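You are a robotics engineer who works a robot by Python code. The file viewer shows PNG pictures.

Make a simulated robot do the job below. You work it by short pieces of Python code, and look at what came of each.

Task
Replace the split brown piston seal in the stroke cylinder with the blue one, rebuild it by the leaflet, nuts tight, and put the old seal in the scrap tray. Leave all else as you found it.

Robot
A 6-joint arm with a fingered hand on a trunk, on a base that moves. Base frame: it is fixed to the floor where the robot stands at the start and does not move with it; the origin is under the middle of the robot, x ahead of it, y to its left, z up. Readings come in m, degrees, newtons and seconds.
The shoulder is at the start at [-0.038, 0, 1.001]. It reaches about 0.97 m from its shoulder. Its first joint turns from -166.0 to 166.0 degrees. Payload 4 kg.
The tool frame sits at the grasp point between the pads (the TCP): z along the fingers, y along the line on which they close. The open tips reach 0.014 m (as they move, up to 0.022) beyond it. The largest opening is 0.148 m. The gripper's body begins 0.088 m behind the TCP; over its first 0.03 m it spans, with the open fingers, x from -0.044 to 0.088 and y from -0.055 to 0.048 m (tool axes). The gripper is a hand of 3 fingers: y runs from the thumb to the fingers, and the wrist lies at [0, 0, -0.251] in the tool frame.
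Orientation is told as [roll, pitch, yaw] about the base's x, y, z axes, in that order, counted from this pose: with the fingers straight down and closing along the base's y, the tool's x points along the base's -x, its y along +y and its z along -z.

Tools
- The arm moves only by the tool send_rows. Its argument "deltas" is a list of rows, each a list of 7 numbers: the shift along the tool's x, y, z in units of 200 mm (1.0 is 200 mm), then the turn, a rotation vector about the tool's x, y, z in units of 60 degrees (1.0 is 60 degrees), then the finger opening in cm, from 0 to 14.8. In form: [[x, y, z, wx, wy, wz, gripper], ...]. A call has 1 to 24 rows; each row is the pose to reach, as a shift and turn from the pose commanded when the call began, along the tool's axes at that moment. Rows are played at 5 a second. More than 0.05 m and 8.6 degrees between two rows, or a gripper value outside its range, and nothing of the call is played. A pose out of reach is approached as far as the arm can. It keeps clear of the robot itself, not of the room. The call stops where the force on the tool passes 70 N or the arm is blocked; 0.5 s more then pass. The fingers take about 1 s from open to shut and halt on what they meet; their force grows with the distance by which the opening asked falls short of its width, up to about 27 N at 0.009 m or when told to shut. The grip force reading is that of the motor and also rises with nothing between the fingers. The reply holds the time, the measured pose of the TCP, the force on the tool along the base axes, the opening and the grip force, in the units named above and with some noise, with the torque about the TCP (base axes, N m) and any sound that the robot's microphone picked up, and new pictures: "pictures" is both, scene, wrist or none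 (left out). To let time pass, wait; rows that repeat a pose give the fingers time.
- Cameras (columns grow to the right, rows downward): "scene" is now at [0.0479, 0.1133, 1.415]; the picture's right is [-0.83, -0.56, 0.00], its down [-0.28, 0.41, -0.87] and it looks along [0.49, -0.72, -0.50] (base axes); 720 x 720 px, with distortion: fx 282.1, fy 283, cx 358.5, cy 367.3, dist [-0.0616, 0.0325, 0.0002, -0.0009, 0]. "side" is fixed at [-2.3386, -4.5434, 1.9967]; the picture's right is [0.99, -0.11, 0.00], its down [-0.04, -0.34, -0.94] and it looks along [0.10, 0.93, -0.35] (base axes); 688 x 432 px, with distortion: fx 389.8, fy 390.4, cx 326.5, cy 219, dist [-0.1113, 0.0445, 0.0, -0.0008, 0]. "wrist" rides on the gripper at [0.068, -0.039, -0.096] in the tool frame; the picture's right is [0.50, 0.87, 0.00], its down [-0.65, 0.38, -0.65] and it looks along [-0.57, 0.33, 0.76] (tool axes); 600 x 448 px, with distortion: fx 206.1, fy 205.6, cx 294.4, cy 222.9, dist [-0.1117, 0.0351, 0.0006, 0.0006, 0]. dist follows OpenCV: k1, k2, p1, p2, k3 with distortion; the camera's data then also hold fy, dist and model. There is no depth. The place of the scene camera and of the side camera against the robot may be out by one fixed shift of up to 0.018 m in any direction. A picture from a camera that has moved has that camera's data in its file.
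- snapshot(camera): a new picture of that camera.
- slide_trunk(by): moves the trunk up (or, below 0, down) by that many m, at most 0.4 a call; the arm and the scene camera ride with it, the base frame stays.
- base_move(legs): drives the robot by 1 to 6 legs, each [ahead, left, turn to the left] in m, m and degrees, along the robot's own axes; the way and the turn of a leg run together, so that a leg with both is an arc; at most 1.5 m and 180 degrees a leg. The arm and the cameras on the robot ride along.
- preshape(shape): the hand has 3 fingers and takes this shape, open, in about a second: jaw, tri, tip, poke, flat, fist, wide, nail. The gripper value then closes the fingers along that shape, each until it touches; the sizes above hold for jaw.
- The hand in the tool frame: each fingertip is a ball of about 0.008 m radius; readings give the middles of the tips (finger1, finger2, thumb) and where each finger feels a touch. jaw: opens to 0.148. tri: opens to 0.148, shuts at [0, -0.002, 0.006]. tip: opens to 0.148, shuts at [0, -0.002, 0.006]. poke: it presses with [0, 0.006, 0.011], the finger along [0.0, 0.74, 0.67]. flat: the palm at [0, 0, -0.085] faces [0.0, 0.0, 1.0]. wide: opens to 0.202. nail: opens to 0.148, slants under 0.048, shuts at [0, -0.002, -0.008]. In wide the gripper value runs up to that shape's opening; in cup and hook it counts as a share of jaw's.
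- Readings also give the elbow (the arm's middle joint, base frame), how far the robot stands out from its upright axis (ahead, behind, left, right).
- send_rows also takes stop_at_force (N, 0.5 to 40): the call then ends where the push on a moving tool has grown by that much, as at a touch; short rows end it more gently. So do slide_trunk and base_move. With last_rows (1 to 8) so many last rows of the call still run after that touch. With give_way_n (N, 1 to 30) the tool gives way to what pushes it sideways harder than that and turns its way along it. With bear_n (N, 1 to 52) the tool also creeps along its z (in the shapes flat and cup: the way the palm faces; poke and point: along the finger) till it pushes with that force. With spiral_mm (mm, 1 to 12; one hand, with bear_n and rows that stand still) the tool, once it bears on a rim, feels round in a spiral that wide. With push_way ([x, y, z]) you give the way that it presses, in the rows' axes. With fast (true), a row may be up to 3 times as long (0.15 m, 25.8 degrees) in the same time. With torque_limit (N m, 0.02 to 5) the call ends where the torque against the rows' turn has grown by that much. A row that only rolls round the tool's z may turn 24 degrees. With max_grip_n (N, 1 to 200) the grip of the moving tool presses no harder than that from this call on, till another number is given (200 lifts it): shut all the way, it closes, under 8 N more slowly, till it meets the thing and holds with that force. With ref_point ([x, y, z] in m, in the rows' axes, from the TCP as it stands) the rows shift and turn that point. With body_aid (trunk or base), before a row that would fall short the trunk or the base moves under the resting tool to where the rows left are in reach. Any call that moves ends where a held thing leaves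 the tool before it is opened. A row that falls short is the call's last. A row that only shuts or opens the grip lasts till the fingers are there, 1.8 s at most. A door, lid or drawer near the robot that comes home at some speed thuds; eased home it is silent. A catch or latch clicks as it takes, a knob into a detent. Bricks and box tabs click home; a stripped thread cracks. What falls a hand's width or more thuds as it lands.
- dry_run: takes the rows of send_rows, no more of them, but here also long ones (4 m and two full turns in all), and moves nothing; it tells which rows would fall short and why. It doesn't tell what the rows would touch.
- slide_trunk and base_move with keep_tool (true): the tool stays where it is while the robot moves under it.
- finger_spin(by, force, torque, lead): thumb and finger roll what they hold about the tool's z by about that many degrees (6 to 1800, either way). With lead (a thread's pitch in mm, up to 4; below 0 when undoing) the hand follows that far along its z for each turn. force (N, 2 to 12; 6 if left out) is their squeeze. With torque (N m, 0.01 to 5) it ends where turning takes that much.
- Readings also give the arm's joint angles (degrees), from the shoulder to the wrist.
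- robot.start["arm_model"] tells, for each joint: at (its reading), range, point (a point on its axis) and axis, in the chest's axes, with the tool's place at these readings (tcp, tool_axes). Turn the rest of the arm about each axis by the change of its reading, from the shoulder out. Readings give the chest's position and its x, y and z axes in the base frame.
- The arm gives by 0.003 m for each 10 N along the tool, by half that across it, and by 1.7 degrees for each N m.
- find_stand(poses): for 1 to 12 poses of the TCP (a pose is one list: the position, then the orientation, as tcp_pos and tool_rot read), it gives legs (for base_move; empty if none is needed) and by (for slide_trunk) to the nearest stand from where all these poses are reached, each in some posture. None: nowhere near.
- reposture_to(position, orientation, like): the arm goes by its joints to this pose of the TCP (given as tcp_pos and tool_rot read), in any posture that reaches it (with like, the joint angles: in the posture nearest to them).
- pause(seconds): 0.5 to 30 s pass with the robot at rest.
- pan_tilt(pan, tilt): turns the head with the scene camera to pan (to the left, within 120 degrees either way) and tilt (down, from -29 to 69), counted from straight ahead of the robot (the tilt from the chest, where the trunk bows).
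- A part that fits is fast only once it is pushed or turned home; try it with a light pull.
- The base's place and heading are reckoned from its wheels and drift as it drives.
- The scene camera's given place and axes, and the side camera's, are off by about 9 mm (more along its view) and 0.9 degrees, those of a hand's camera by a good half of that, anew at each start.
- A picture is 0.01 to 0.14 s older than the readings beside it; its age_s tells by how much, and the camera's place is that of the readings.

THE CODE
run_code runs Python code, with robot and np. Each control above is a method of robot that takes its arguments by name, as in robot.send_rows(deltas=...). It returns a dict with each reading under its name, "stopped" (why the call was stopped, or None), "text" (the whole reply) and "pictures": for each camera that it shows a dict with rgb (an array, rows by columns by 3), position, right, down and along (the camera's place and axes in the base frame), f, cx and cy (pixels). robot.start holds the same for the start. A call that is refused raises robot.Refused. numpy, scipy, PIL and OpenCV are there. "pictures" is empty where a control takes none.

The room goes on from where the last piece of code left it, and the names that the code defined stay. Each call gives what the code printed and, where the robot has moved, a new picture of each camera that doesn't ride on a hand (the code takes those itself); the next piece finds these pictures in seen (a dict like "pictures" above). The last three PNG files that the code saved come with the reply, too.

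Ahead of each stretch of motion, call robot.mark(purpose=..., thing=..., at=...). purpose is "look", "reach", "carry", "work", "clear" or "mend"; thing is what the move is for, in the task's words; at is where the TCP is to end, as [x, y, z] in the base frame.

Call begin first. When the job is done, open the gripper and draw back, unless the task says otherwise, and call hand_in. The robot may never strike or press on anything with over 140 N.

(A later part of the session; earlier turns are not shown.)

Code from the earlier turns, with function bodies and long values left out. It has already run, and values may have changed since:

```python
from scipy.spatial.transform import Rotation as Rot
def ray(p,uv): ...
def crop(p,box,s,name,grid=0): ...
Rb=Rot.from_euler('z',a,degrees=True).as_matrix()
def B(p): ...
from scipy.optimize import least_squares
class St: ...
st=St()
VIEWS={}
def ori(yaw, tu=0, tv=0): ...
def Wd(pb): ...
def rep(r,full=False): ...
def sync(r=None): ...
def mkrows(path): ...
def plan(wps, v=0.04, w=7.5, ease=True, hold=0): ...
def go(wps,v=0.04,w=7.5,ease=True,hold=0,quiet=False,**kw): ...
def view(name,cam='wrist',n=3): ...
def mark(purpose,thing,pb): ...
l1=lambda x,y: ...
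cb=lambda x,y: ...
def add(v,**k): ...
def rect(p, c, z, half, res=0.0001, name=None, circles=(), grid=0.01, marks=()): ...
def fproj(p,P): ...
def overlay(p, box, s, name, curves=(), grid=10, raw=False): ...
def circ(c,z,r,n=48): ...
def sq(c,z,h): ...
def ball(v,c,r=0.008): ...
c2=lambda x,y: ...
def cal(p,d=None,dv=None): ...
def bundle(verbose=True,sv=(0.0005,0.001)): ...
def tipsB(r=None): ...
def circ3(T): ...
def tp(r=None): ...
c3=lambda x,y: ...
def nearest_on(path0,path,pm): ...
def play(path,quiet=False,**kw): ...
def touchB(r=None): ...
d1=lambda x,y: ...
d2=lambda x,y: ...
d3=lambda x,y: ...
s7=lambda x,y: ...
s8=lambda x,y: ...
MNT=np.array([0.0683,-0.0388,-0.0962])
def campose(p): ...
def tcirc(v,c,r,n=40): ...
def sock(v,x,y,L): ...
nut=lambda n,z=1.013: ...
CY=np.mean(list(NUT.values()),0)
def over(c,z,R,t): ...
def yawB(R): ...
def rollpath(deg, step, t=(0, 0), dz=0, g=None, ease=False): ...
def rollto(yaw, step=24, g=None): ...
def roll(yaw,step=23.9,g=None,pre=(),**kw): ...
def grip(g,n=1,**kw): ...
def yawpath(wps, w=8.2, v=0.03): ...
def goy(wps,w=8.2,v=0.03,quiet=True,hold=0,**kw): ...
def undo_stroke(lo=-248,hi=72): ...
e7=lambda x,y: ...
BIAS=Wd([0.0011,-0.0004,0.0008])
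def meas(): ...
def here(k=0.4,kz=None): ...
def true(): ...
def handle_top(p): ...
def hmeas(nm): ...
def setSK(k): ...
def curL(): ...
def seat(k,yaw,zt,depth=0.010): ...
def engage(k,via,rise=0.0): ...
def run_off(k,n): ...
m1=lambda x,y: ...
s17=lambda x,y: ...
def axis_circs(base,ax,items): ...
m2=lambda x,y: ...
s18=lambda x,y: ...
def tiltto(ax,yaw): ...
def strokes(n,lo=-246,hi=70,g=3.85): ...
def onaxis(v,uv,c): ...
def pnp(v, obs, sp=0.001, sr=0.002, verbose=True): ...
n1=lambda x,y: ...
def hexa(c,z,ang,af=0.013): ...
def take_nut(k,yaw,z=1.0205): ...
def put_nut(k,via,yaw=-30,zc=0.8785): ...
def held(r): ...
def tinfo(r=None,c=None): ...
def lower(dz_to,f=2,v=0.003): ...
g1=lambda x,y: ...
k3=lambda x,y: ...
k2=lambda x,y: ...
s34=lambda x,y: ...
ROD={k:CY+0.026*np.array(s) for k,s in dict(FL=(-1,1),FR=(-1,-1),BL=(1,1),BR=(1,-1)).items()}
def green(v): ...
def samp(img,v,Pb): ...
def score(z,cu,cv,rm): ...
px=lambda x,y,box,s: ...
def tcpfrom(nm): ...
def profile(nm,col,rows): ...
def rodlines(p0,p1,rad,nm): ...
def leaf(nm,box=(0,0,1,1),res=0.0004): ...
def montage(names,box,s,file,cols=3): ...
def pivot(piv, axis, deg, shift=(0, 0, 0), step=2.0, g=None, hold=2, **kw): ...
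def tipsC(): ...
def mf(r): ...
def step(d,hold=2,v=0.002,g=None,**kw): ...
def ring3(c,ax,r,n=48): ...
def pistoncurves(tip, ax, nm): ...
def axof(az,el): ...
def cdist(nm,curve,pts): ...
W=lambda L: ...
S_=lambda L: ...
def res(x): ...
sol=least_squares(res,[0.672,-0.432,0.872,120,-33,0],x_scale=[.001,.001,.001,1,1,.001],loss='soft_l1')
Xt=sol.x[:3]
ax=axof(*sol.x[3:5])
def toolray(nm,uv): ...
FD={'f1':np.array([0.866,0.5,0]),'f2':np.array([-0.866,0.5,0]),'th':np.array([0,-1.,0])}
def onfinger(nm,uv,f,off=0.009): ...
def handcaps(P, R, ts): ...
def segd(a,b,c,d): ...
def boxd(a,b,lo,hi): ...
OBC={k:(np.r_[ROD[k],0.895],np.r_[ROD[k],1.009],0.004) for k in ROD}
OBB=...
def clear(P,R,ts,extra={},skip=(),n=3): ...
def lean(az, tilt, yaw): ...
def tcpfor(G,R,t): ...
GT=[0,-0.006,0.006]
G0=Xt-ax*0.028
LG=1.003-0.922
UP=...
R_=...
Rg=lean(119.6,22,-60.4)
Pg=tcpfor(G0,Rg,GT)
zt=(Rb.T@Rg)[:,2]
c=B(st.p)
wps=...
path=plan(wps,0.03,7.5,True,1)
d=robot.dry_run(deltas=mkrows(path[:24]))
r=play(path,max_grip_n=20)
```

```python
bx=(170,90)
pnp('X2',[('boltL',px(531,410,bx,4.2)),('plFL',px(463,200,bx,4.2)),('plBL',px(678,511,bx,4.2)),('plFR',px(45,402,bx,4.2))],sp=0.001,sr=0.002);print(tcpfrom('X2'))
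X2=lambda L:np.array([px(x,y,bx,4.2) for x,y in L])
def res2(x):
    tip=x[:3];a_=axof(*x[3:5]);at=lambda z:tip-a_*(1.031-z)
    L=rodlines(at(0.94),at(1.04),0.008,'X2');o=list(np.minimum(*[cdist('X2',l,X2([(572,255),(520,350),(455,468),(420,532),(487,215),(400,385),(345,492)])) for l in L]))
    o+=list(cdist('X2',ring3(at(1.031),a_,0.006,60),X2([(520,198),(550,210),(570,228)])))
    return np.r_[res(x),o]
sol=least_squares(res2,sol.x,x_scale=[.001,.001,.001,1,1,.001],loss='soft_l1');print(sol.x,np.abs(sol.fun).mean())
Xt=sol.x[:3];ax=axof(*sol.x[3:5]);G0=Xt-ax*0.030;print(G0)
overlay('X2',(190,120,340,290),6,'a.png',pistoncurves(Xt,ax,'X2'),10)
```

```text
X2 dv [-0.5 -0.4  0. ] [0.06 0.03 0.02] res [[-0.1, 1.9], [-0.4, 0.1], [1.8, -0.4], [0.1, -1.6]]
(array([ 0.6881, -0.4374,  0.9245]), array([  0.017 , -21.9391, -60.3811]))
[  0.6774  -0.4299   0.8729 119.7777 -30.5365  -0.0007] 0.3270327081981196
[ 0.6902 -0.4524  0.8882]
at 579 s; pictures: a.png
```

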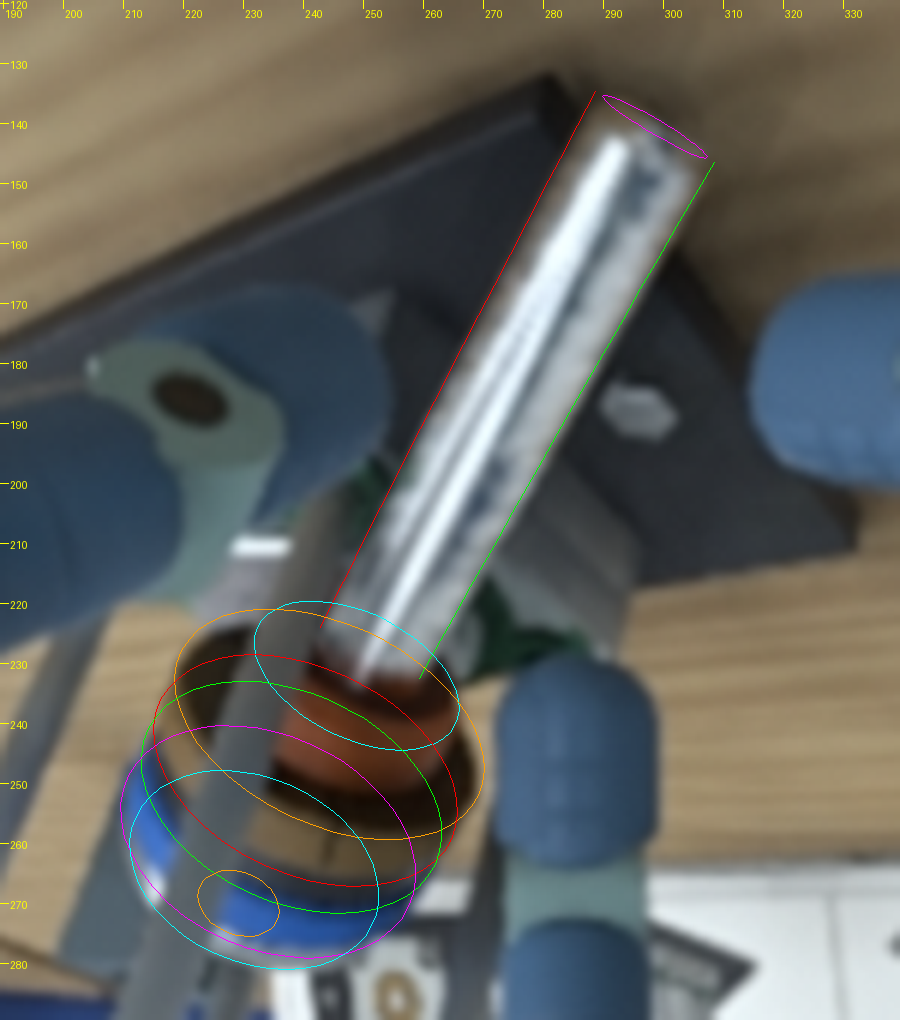

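```python
st.p=Wd([0.6882,-0.4372,0.9251])
GT=[0,-0.006,0.004];Pg=tcpfor(G0,Rg,GT);print(clear(Pg,Rg,(0.029,)*3))
r=go([(Pg-zt*0.012,Rg,4.3),(Pg,Rg,4.2)],v=0.008,quiet=True);rep(r);true()
r=grip(0,3,max_grip_n=22);rep(r,True)
def rodinfo(r,tip,ax):
    T=tipsB(r)+B(BIAS);H=touchB(r) if r.get('touch') else [None]*3
    for t,h in zip(T,H):
        d=t-tip;s_=-(d@ax);rad=d+s_*ax;print('  along %.4f rad %.4f'%(s_,np.linalg.norm(rad)),rad.round(4),'touch',None if h is None else (h+B(BIAS)-t).round(4))
rodinfo(r,Xt,ax)
p=view('X3');overlay('X3',(170,90,430,330),4.2,'a.png',pistoncurves(Xt,ax,'X3'),10)
```

```text
[(0.0054, 'f1dist', 'bench'), (0.0082, 'f2dist', 'block'), (0.0101, 'thdist', 'plate')]
t 580.8 tcpB [ 0.6944 -0.448   0.8925] rotB [  0.1 -22.2 -60.2] F_B [-0.4 -0.4  0. ] T_B [-0.02 -0.01 -0.03] w 0.0439 ff 0.1 stop None
   | joints allow a turn about the tool's z of: [140.0, -200.0]
   meas [ 0.6946 -0.4481  0.8938] [  0.04 -22.17 -60.16] cmd [ 0.6947 -0.4481  0.8919]
t 582.7 tcpB [ 0.6945 -0.4479  0.8924] rotB [  0.1 -22.1 -60.3] F_B [ 0.1  0.3 -0.4] T_B [ 0.01 -0.02  0.  ] w 0.0212 ff 21.8 stop None
   | mean force: [0.04, -0.03, 0.05]
   | fingertips: [[0.0057, 0.008, 0.0029], [-0.0056, 0.0072, 0.0007], [-0.0003, -0.0173, 0.005]]
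   | touch: [[0.0038, 0.0035, 0.0056], [-0.0043, 0.0037, 0.0033], [-0.0005, -0.0127, 0.0048]]
   | joint angles: [-19.4, 23.5, 0.0, 120.5, -48.7, 33.4, 31.5]
   | joints allow a turn about the tool's z of: [140.0, -200.0]
  along 0.0258 rad 0.0150 [0.0121 0.0085 0.0024] touch [-0.0025 -0.0046 -0.0018]
  along 0.0373 rad 0.0143 [0.0112 0.0083 0.0028] touch [-0.0032 -0.0015 -0.0029]
  along 0.0314 rad 0.0106 [-0.0091 -0.0054 -0.0002] touch [0.004  0.0022 0.0002]
at 583 s; pictures: scene, side, a.png
```

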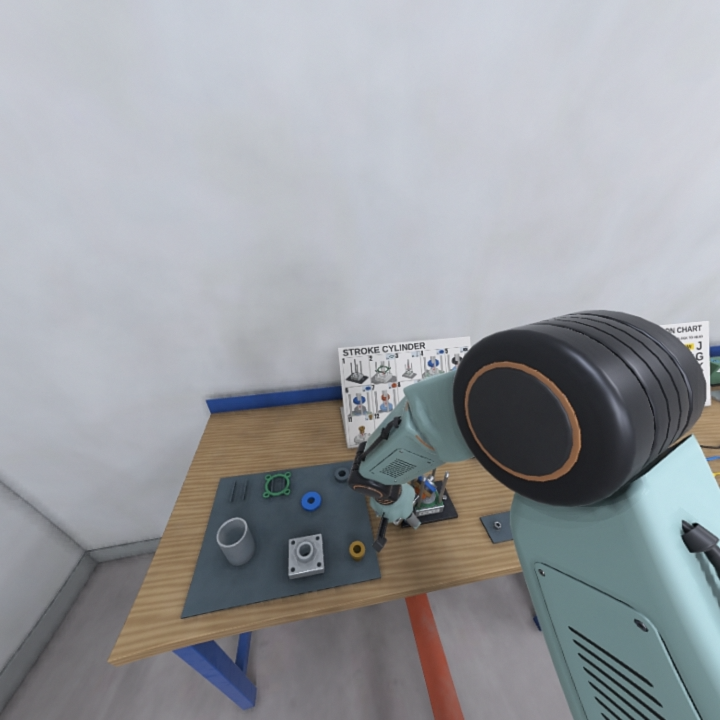

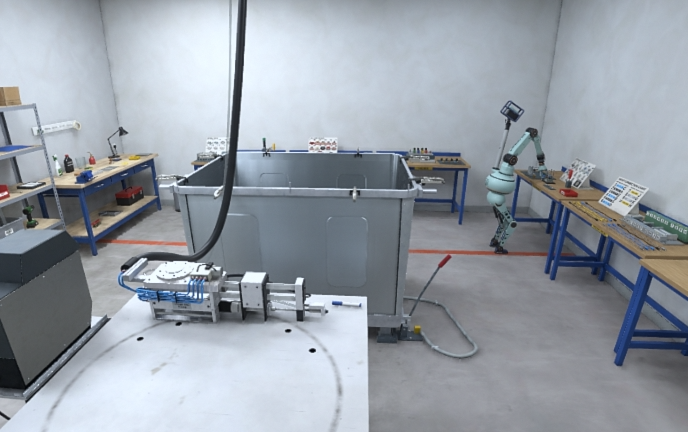

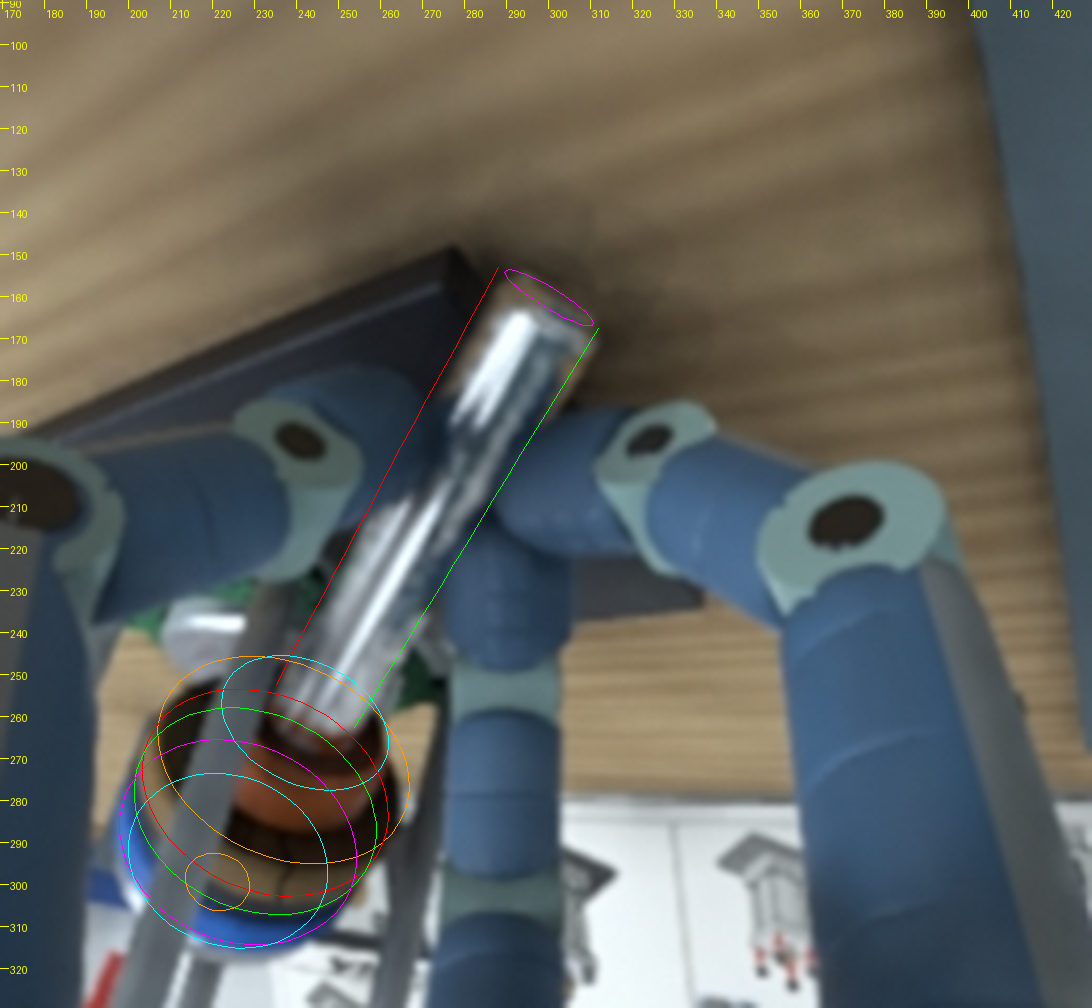

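```python
r=grip(2.6,1,max_grip_n=22)
c=B(st.p);r=go([(c+zt*0.0042,None,2.6)],v=0.005,ease=False,quiet=True)
r=grip(0,3,max_grip_n=22);rep(r,True);rodinfo(r,Xt,ax)
p=view('X4');overlay('X4',(170,90,430,330),4.2,'a.png',pistoncurves(Xt,ax,'X4'),10)
```

```text
t 585.1 tcpB [ 0.6947 -0.4493  0.8889] rotB [  0.1 -22.1 -60.3] F_B [0.1 1.  0.5] T_B [0.02 0.05 0.01] w 0.0214 ff 21.9 stop None
   | mean force: [0.66, 1.57, 1.16]
   | fingertips: [[0.0058, 0.0071, 0.0003], [-0.005, 0.0071, 0.001], [0.0003, -0.0178, 0.0052]]
   | touch: [[0.0023, 0.004, 0.0017], [-0.0032, 0.0037, 0.0007], [-0.0001, -0.0137, 0.0057]]
   | joint angles: [-19.2, 24.0, 0.0, 120.6, -49.3, 32.9, 32.0]
   | joints allow a turn about the tool's z of: [140.0, -200.0]
  along 0.0254 rad 0.0134 [0.0111 0.0073 0.0014] touch [-0.0008 -0.0048  0.    ]
  along 0.0360 rad 0.0133 [ 0.0117  0.0063 -0.0005] touch [-0.0038 -0.0002 -0.0004]
  along 0.0301 rad 0.0123 [-0.0091 -0.0076 -0.0035] touch [ 0.0038  0.0016 -0.0003]
at 585 s; pictures: scene, side, a.png
```

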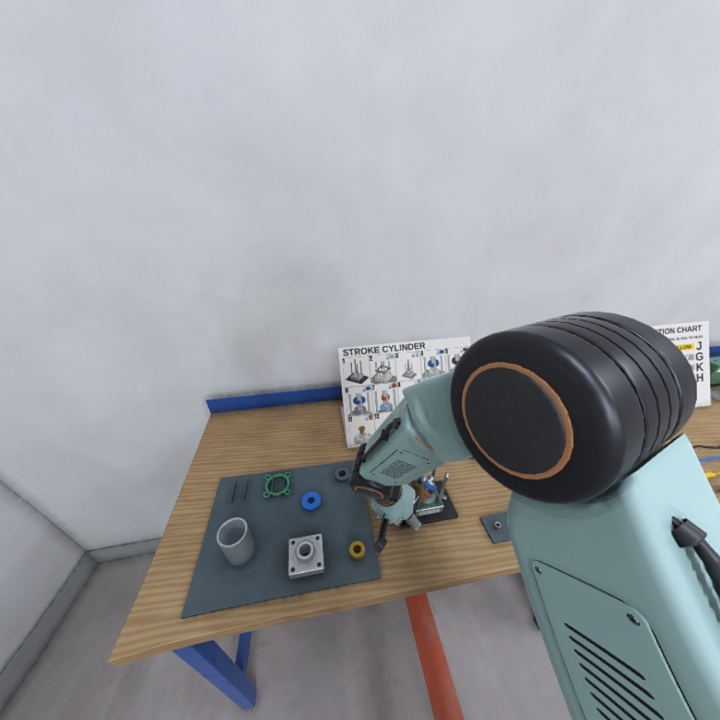

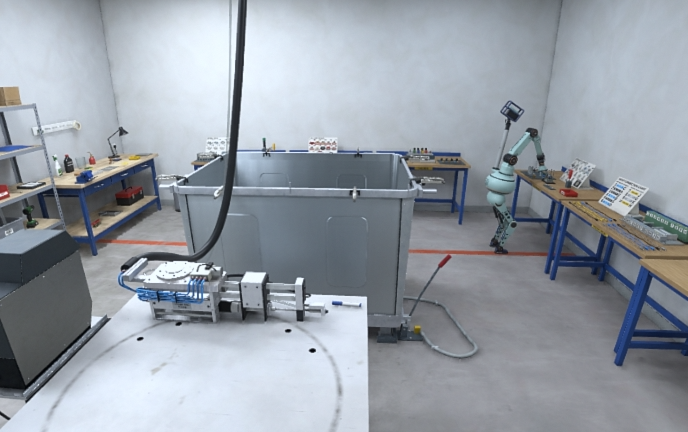

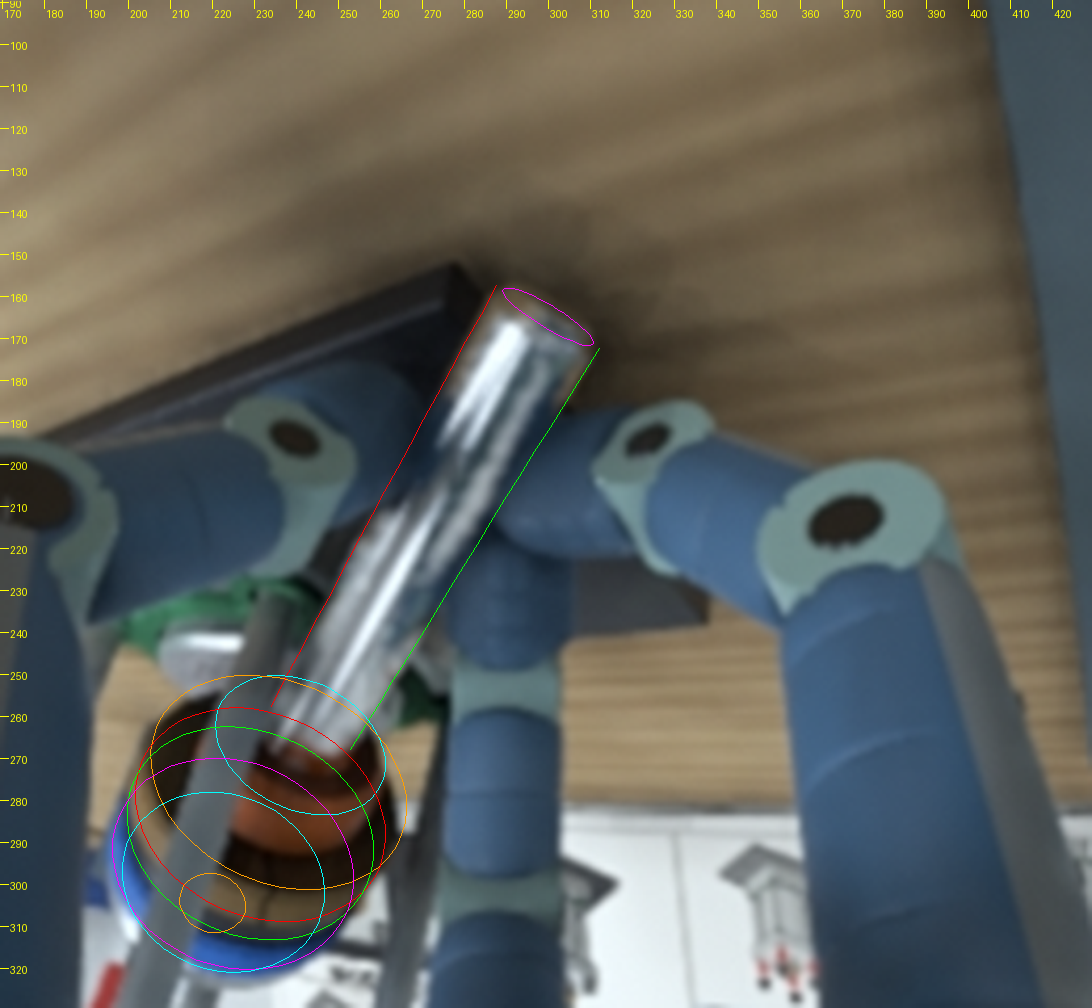

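```python
GT=[0,-0.0053,0.002];LG=1.001-0.922
def upwp(L): return [(tcpfor(np.array(C)+LG*axof(az,el),lean(az,tl,az-180),GT),lean(az,tl,az-180),0) for el,az,tl,C in L]
mark('mend','piston rod',upwp(UP)[-1][0])
r=go(upwp(UP[:3]),v=0.008,w=3,quiet=True,hold=1);rep(r,True)
p=view('X5');crop(p,(150,90,430,350),3.9,'a.png',10)
s=view('S47','scene',5);crop(s,(370,430,470,540),9,'b.png',10)
```

```text
t 587.6 tcpB [ 0.7071 -0.4338  0.9516] rotB [  0.2 -35.2 -76. ] F_B [ 0.1  0.2 -1.7] T_B [0.09 0.04 0.01] w 0.0209 ff 22.3 stop None
   | fingertips: [[0.0038, 0.0065, 0.0007], [-0.0061, 0.007, 0.0025], [0.0003, -0.0178, 0.0052]]
   | touch: [-, -, [0.0001, -0.0135, 0.0056]]
   | joint angles: [-26.9, 25.0, 0.0, 109.9, -47.1, 57.0, 45.8]
   | joints allow a turn about the tool's z of: [120.0, -210.0]
at 588 s; pictures: scene, side, a.png, b.png
```

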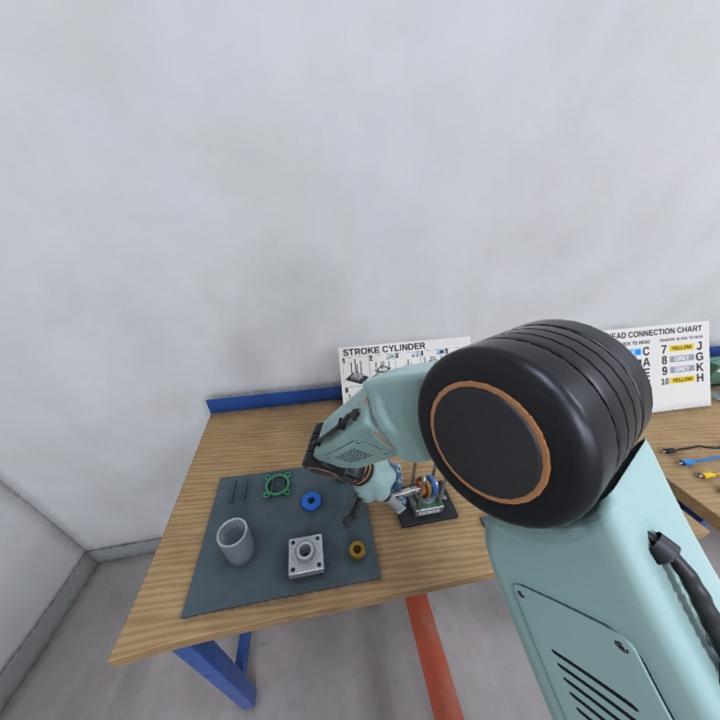

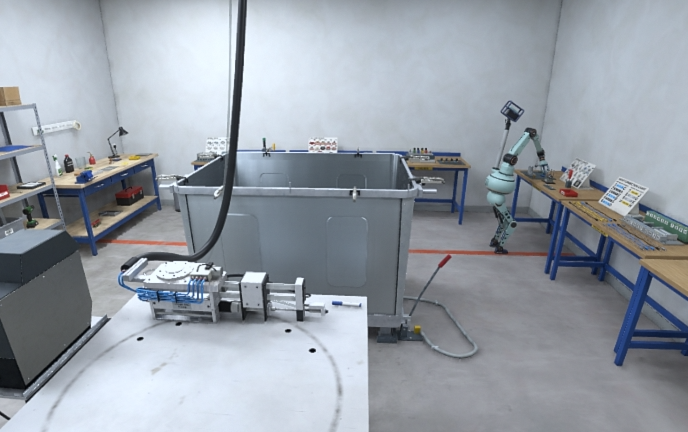

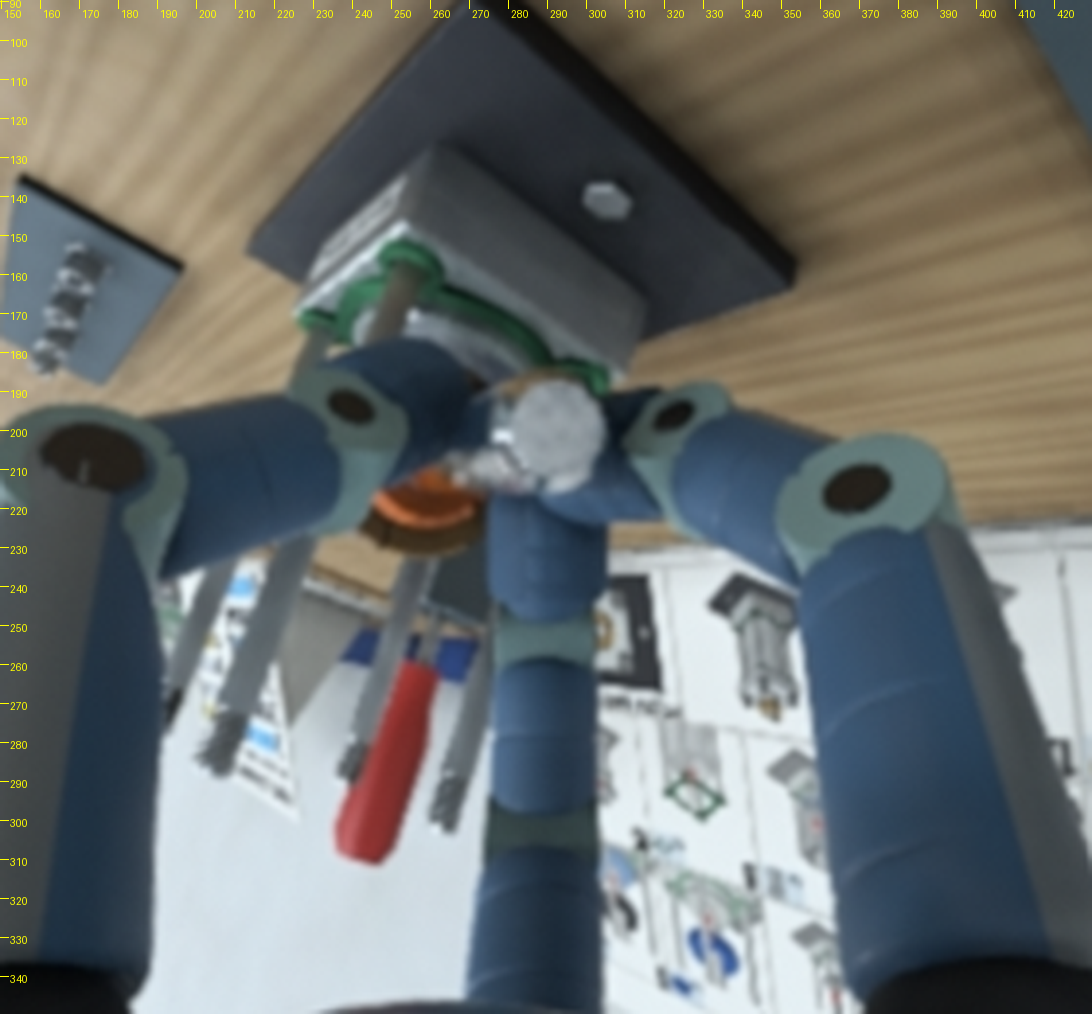

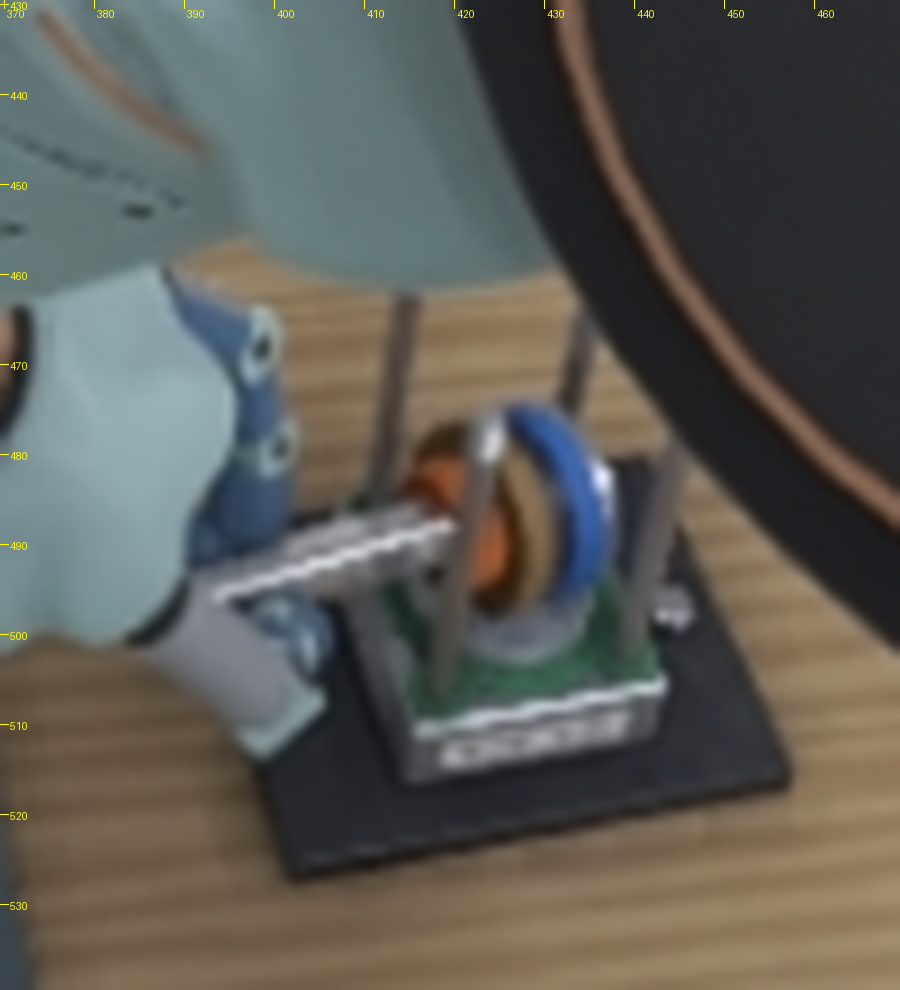

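```python
r=go(upwp(UP[3:6]),v=0.008,w=3,quiet=True,hold=1);rep(r,True)
p=view('X6');crop(p,(150,90,430,350),3.9,'a.png',10)
s=view('S48','scene',5);crop(s,(370,430,470,540),9,'b.png',10)
```

```text
t 590.5 tcpB [ 0.7202 -0.4635  1.0073] rotB [  0.4 -35.4 -84.9] F_B [0.1 0.4 0.2] T_B [-0.    0.01  0.03] w 0.0085 ff 0.2 stop stopped in row 11: the held thing left the tool; the commanded pose is now the measured one
   | fingertips: [[0.0079, 0.0055, 0.0055], [-0.0084, 0.0032, 0.0047], [0.0001, -0.0136, 0.0063]]
   | joint angles: [-22.9, 21.9, 0.0, 103.4, -41.1, 65.7, 41.2]
   | joints allow a turn about the tool's z of: [130.0, -210.0]
   | stopped in row 11: the held thing left the tool; the commanded pose is now the measured one
at 591 s; pictures: scene, side, a.png, b.png
```

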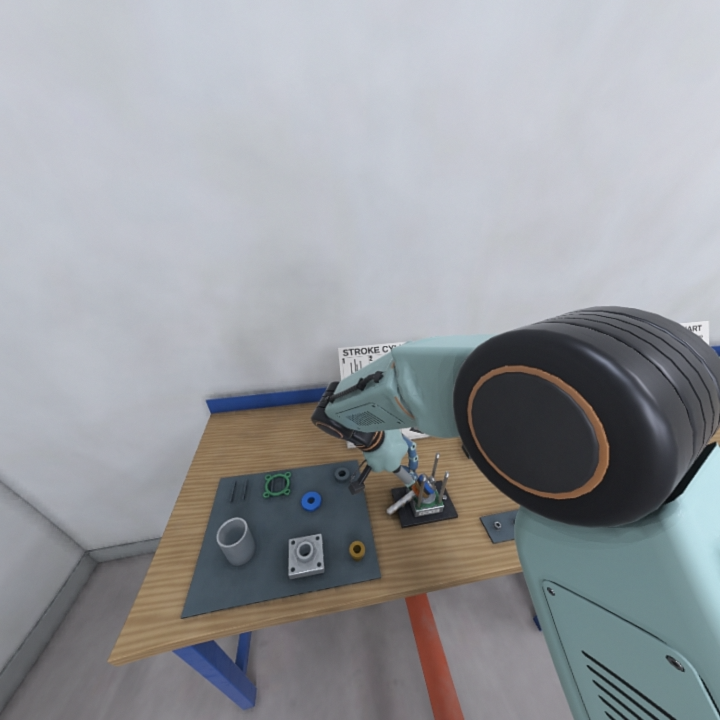

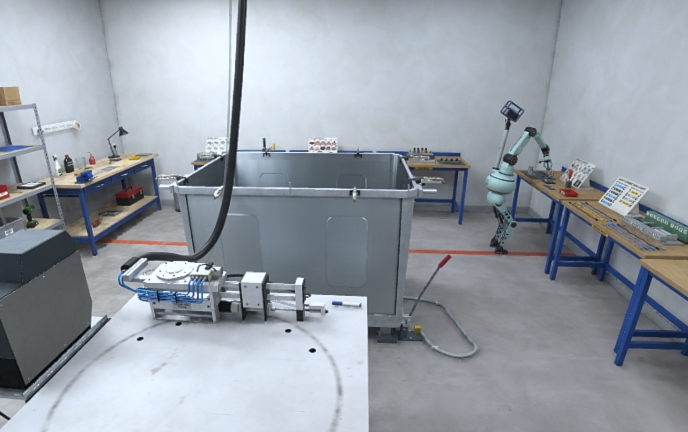

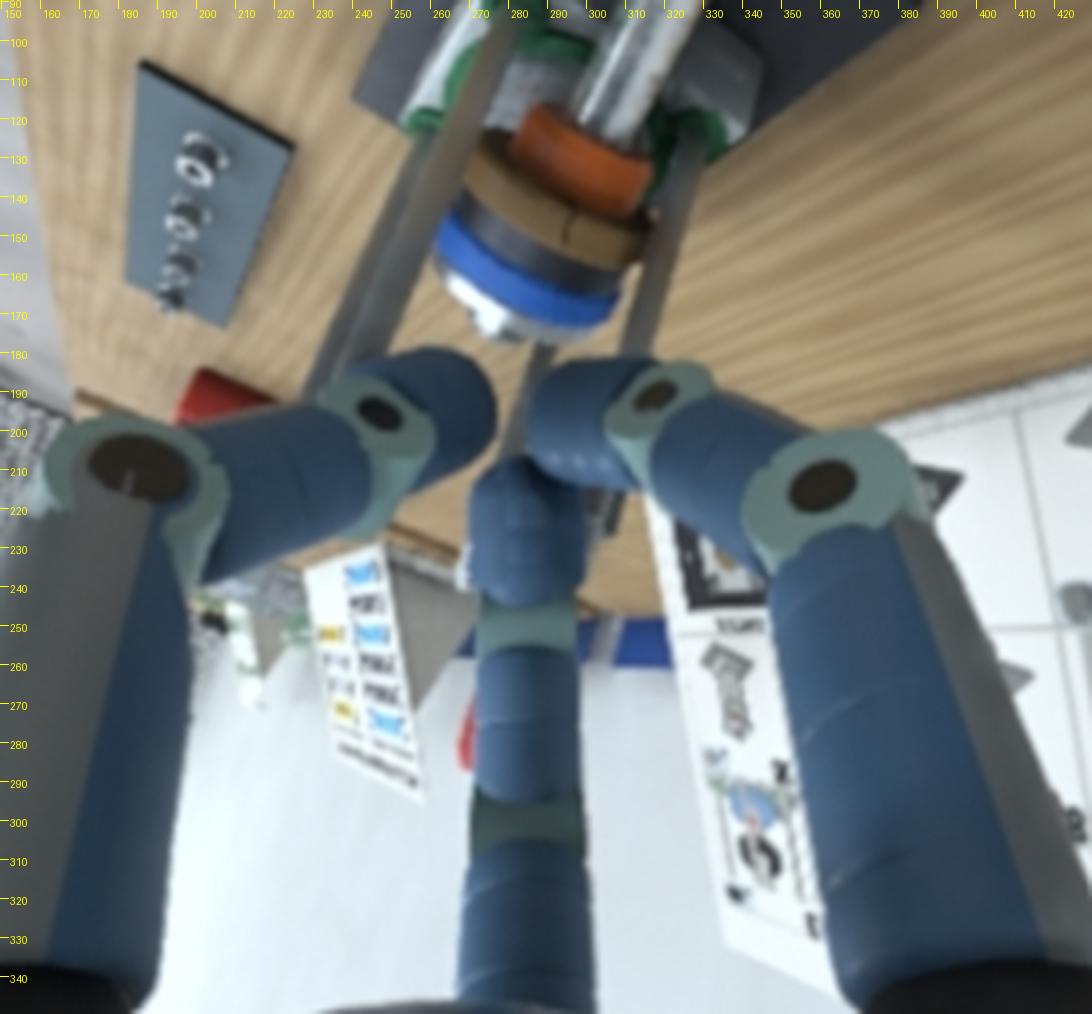

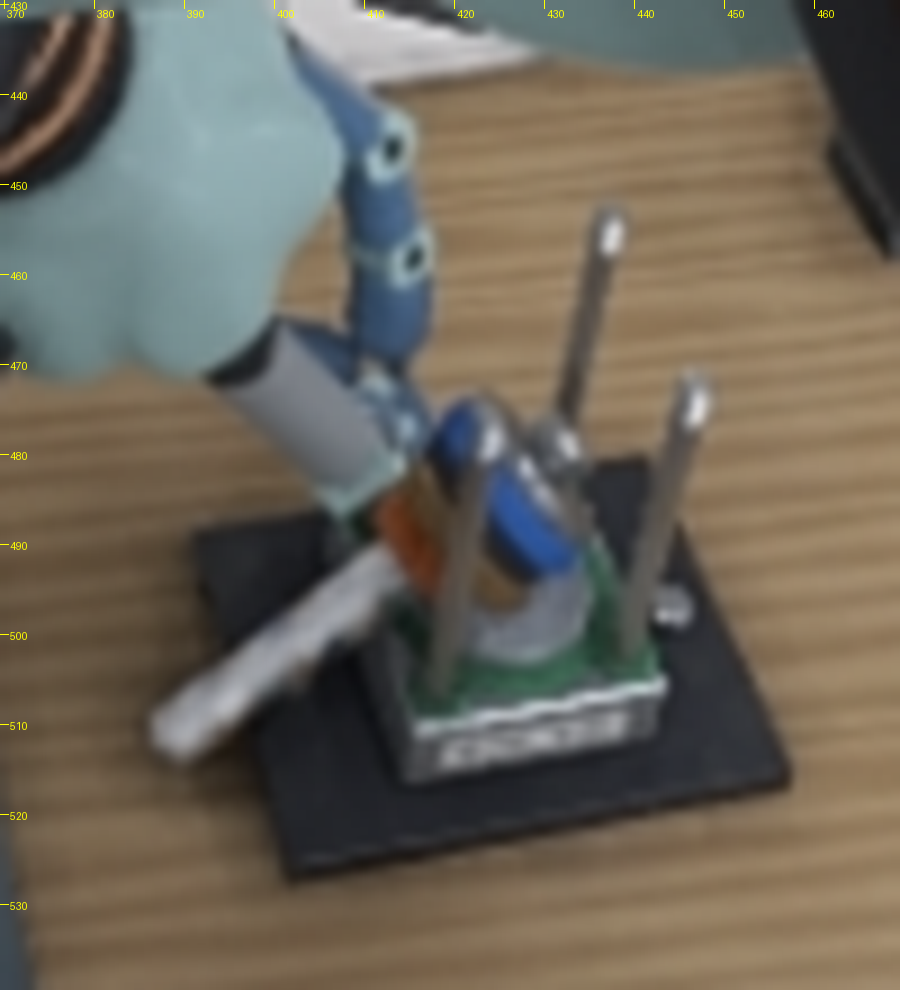

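```python
p=view('X7',n=5);crop(p,(220,0,400,190),5.6,'a.png',10)
s=view('S49','scene',8);crop(s,(378,465,448,530),15,'b.png',10)
```

```text
at 591 s; pictures: a.png, b.png
```

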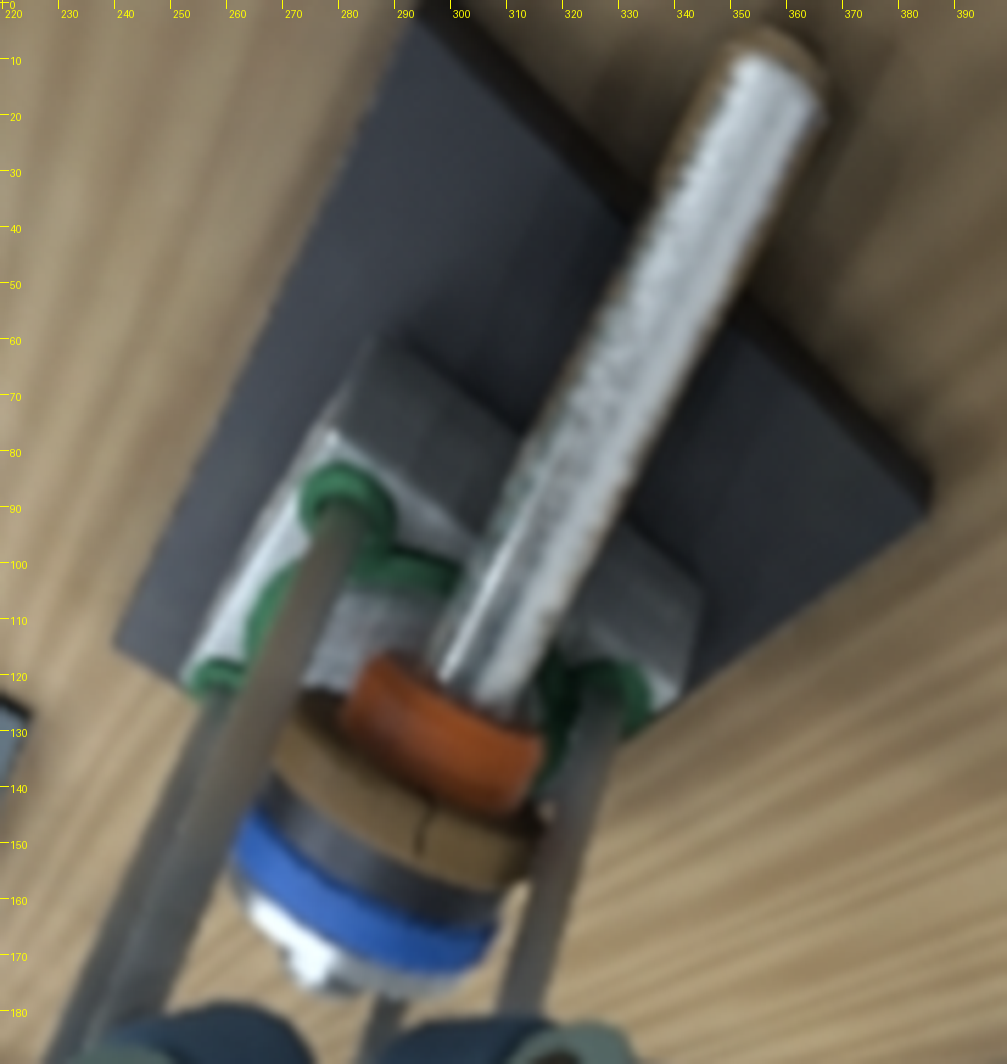

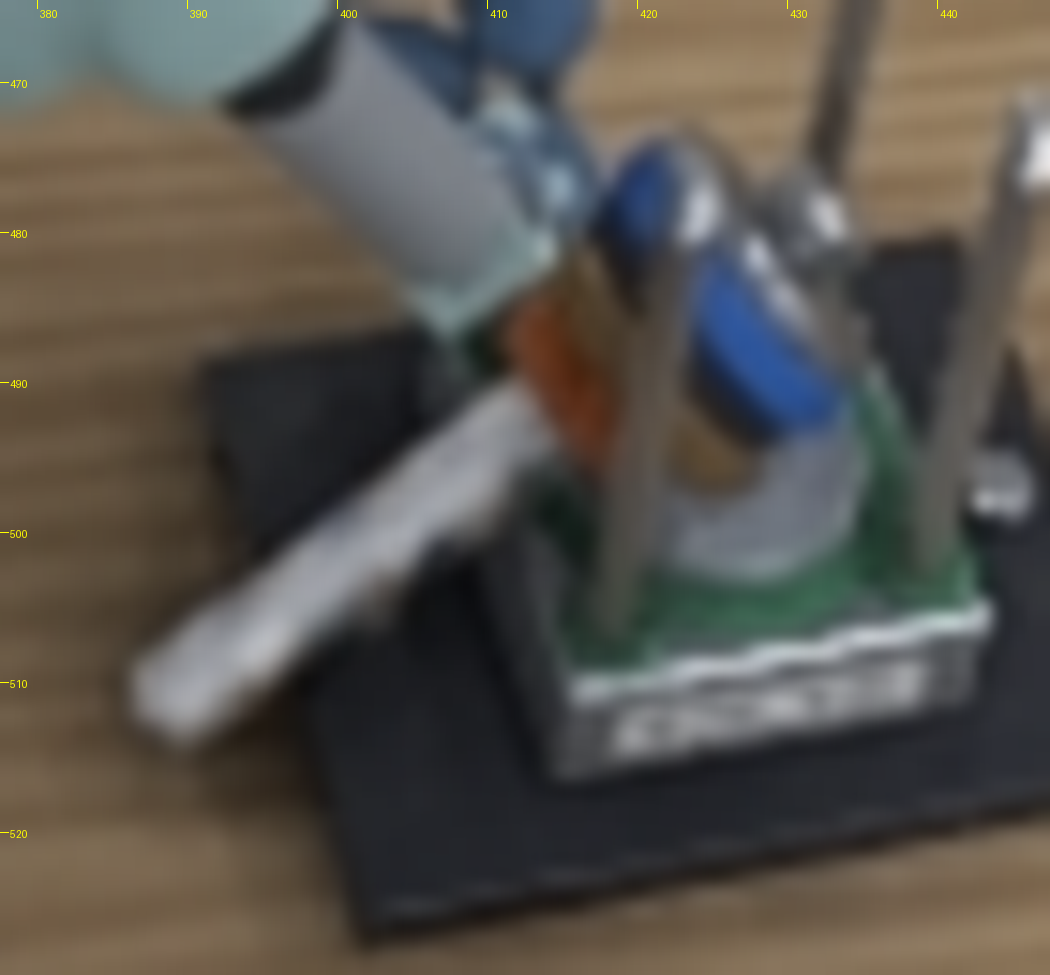

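```python
b1=(220,0);b2=(378,465)
Wv=lambda L:np.array([px(x,y,b1,5.6) for x,y in L]);Sv=lambda L:np.array([px(x,y,b2,15) for x,y in L])
pnp('X7',[('plFR',px(110,645,b1,5.6)),('plBL',px(930,515,b1,5.6)),('plFL',px(415,18,b1,5.6)),([*ROD['FL'],0.8985],px(342,512,b1,5.6))],sp=0.001,sr=0.002)
pnp('S49',[('boltR',px(1000,482,b2,15)),('plFL',px(362,930,b2,15)),('plBL',px(198,362,b2,15))])
def fitpiston(x0,edges,lines,tipz=None):
    def f(x):
        tip=x[:3];a_=axof(*x[3:5]);at=lambda z:tip-a_*(1.031-z);o=[]
        for nm,z,rr,pts in edges: o+=list(cdist(nm,ring3(at(z),a_,rr,90),pts))
        for nm,pts in lines: o+=list(np.minimum(*[cdist(nm,l,pts) for l in rodlines(at(0.94),at(1.04),0.008,nm)]))
        if tipz: o.append((x[2]-tipz)/0.001)
        return np.array(o)
    s=least_squares(f,x0,x_scale=[.001,.001,.001,1,1],loss='soft_l1');print(s.x,np.abs(s.fun).mean());return s.x[:3],axof(*s.x[3:5])
ed=[('X7',0.9255,0.0243,Wv([(275,780),(330,830),(410,873),(490,892)])),('X7',0.9175,0.0243,Wv([(255,822),(320,880),(400,918),(470,932)])),('X7',0.9085,0.0243,Wv([(245,880),(310,935),(380,968),(450,977)])),
('X7',1.031,0.006,Wv([(745,30),(785,38),(820,72)])),('S49',1.031,0.006,Sv([(135,700),(165,738)])),('S49',0.9175,0.0243,Sv([(610,215),(700,350),(775,430)])),('S49',0.9085,0.0243,Sv([(665,160),(740,300),(835,405)]))]
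ln=[('X7',Wv([(700,80),(600,280),(490,510),(432,650),(822,130),(720,330),(620,510),(535,690)])),('S49',Sv([(150,665),(300,545),(500,390),(200,742),(310,660),(540,478)]))]
Xt,ax=fitpiston([0.715,-0.415,0.872,95,-30],ed,ln,0.871)
overlay('X7',(220,0,400,190),5.6,'a.png',pistoncurves(Xt,ax,'X7'),10)
overlay('S49',(378,465,448,530),15,'b.png',pistoncurves(Xt,ax,'S49'),10)
for z in (0.944,0.935,0.922,0.9085,0.891): print(z,Xt-ax*(1.031-z))
```

```text
X7 dv [ 0.5 -0.2 -0.3] [0.05 0.01 0.04] res [[0.3, -0.2], [-0.5, 0.2], [-0.1, -1.2], [0.9, 1.6]]
S49 dv [0.  0.  0.1] [-0. -0. -0.] res [[-0.1, 0.0], [0.1, -0.1], [0.0, 0.1]]
[  0.7101  -0.4171   0.8699  99.9033 -32.2496] 0.5963650817602519
0.944 [ 0.7227 -0.4896  0.9163]
0.935 [ 0.724  -0.4971  0.9211]
0.922 [ 0.7259 -0.5079  0.9281]
0.9085 [ 0.7279 -0.5192  0.9353]
0.891 [ 0.7304 -0.5338  0.9446]
at 591 s; pictures: a.png, b.png
```

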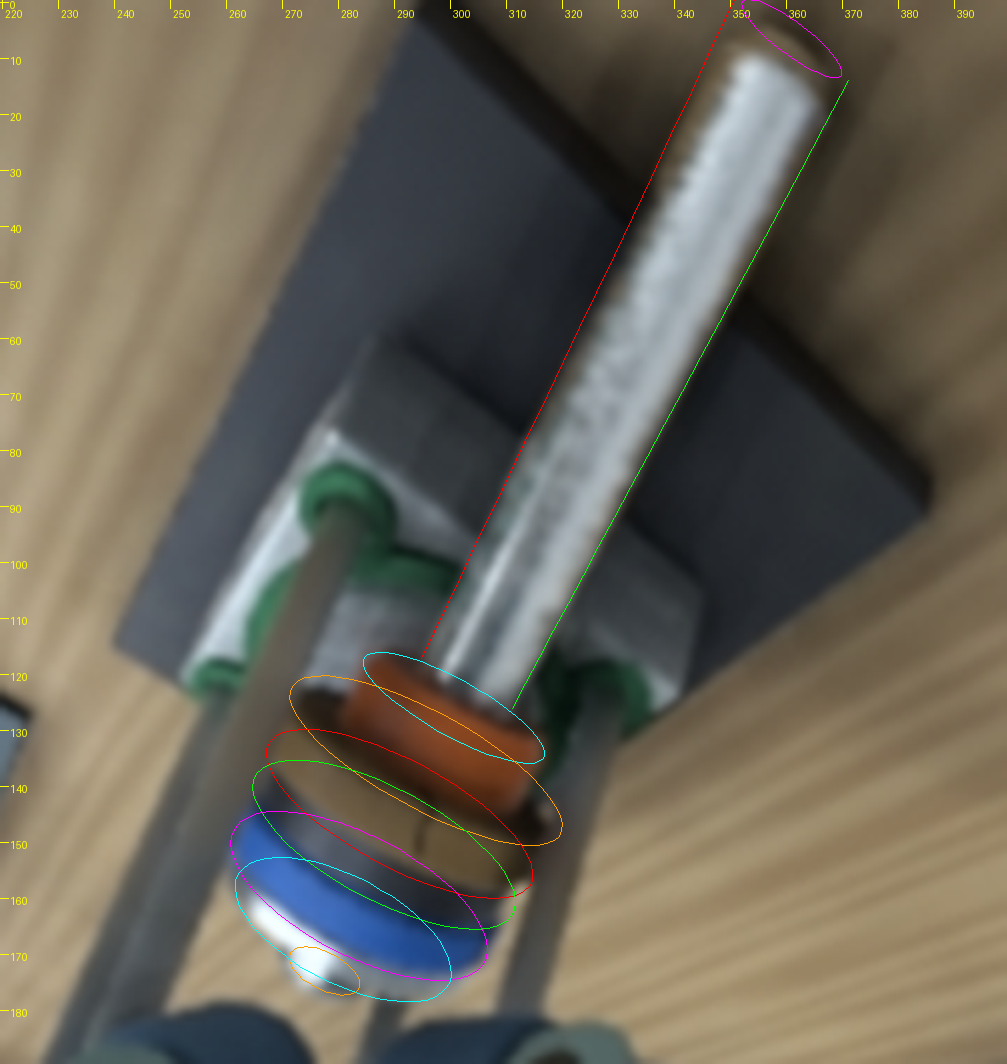

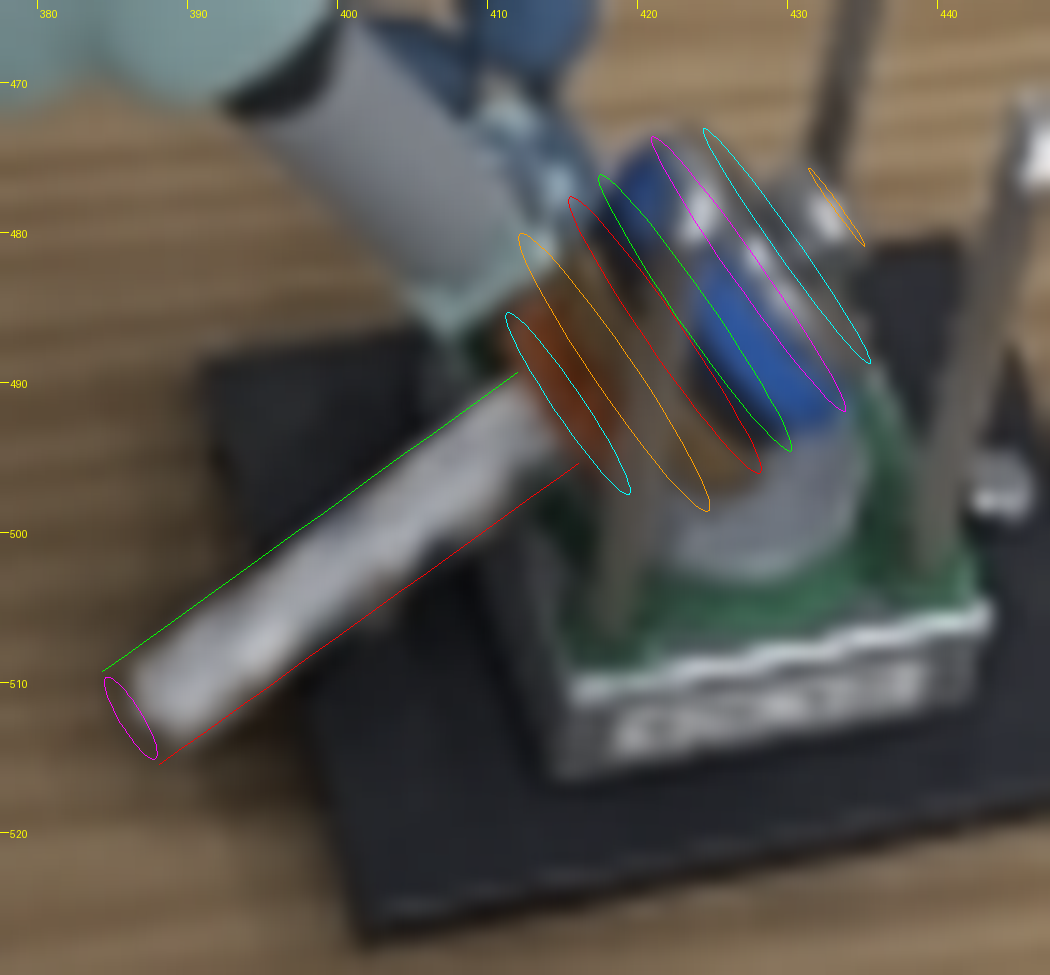

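```python
Xt=np.array([0.7103,-0.4182,0.8703]);ax=axof(99.9,-32.2);G0=Xt-ax*0.029;print(G0,np.linalg.norm(G0-np.array([0.7259,-0.5079,0.9281])))
LG=0.0795
Rg=lean(99.9,22,-80.1);Pg=tcpfor(G0,Rg,[0,-0.006,0.0]);zt=(Rb.T@Rg)[:,2];print(clear(Pg,Rg,(0.029,)*3,n=4))
cz=lambda dv,z,du=0:(CY[0]+du,CY[1]+dv,z)
UP=[(-15,97,18,cz(0.0065,0.9275,0.003)),(0,94,14,cz(0.0065,0.926,0.002)),(15,92,11,cz(0.0065,0.9275,0.001)),(30,91,7,cz(0.007,0.9287)),(45,90,0,cz(0.007,0.930)),(57,90,-7,cz(0.008,0.930)),(66,90,-12,cz(0.009,0.929))]
GT=[0,-0.0053,0.002]
for (el,az,tl,C),(P,R_,_) in zip(UP,upwp(UP)): print(el,P,clear(P,R_,(0.009,0.009,0.018)))
print('open',clear(P,R_,(0.022,)*3))
```

```text
[ 0.7145 -0.4424  0.8858] 0.07884409134924217
[(-0.0007, 'f1dist', 'bench'), (0.004, 'thdist', 'plate'), (0.0072, 'f2dist', 'block'), (0.0087, 'thdist', 'bench')]
-15 [ 0.7204 -0.4304  0.9088] [(0.0231, 'f2prox', 'BL'), (0.0282, 'thdist', 'plate'), (0.0292, 'f1dist', 'bench')]
0 [ 0.7232 -0.4277  0.9279] [(0.0211, 'f2prox', 'BL'), (0.0427, 'f2dist', 'block'), (0.0435, 'palm', 'FL')]
15 [ 0.7251 -0.4305  0.95  ] [(0.015, 'f2prox', 'BL'), (0.0447, 'thdist', 'FL'), (0.0449, 'f2prox', 'FL')]
30 [ 0.7256 -0.4382  0.9704] [(0.0045, 'f2prox', 'BL'), (0.0379, 'thmid', 'FL'), (0.0396, 'f2mid', 'FL')]
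45 [ 0.7268 -0.4511  0.9882] [(-0.001, 'f2mid', 'BL'), (0.0237, 'thmid', 'FL'), (0.0323, 'f2mid', 'FL')]
57 [ 0.7268 -0.4633  0.9987] [(-0.003, 'f2mid', 'BL'), (0.0102, 'thmid', 'FL'), (0.0247, 'f1dist', 'BL')]
66 [ 0.7268 -0.4734  1.0036] [(-0.0008, 'f2mid', 'BL'), (0.0013, 'thmid', 'FL'), (0.0163, 'f1dist', 'BL')]
open [(-0.0026, 'f2dist', 'BL'), (0.001, 'thdist', 'FL'), (0.0155, 'f2mid', 'BR')]
at 591 s; pictures: none, as the robot has not moved
```

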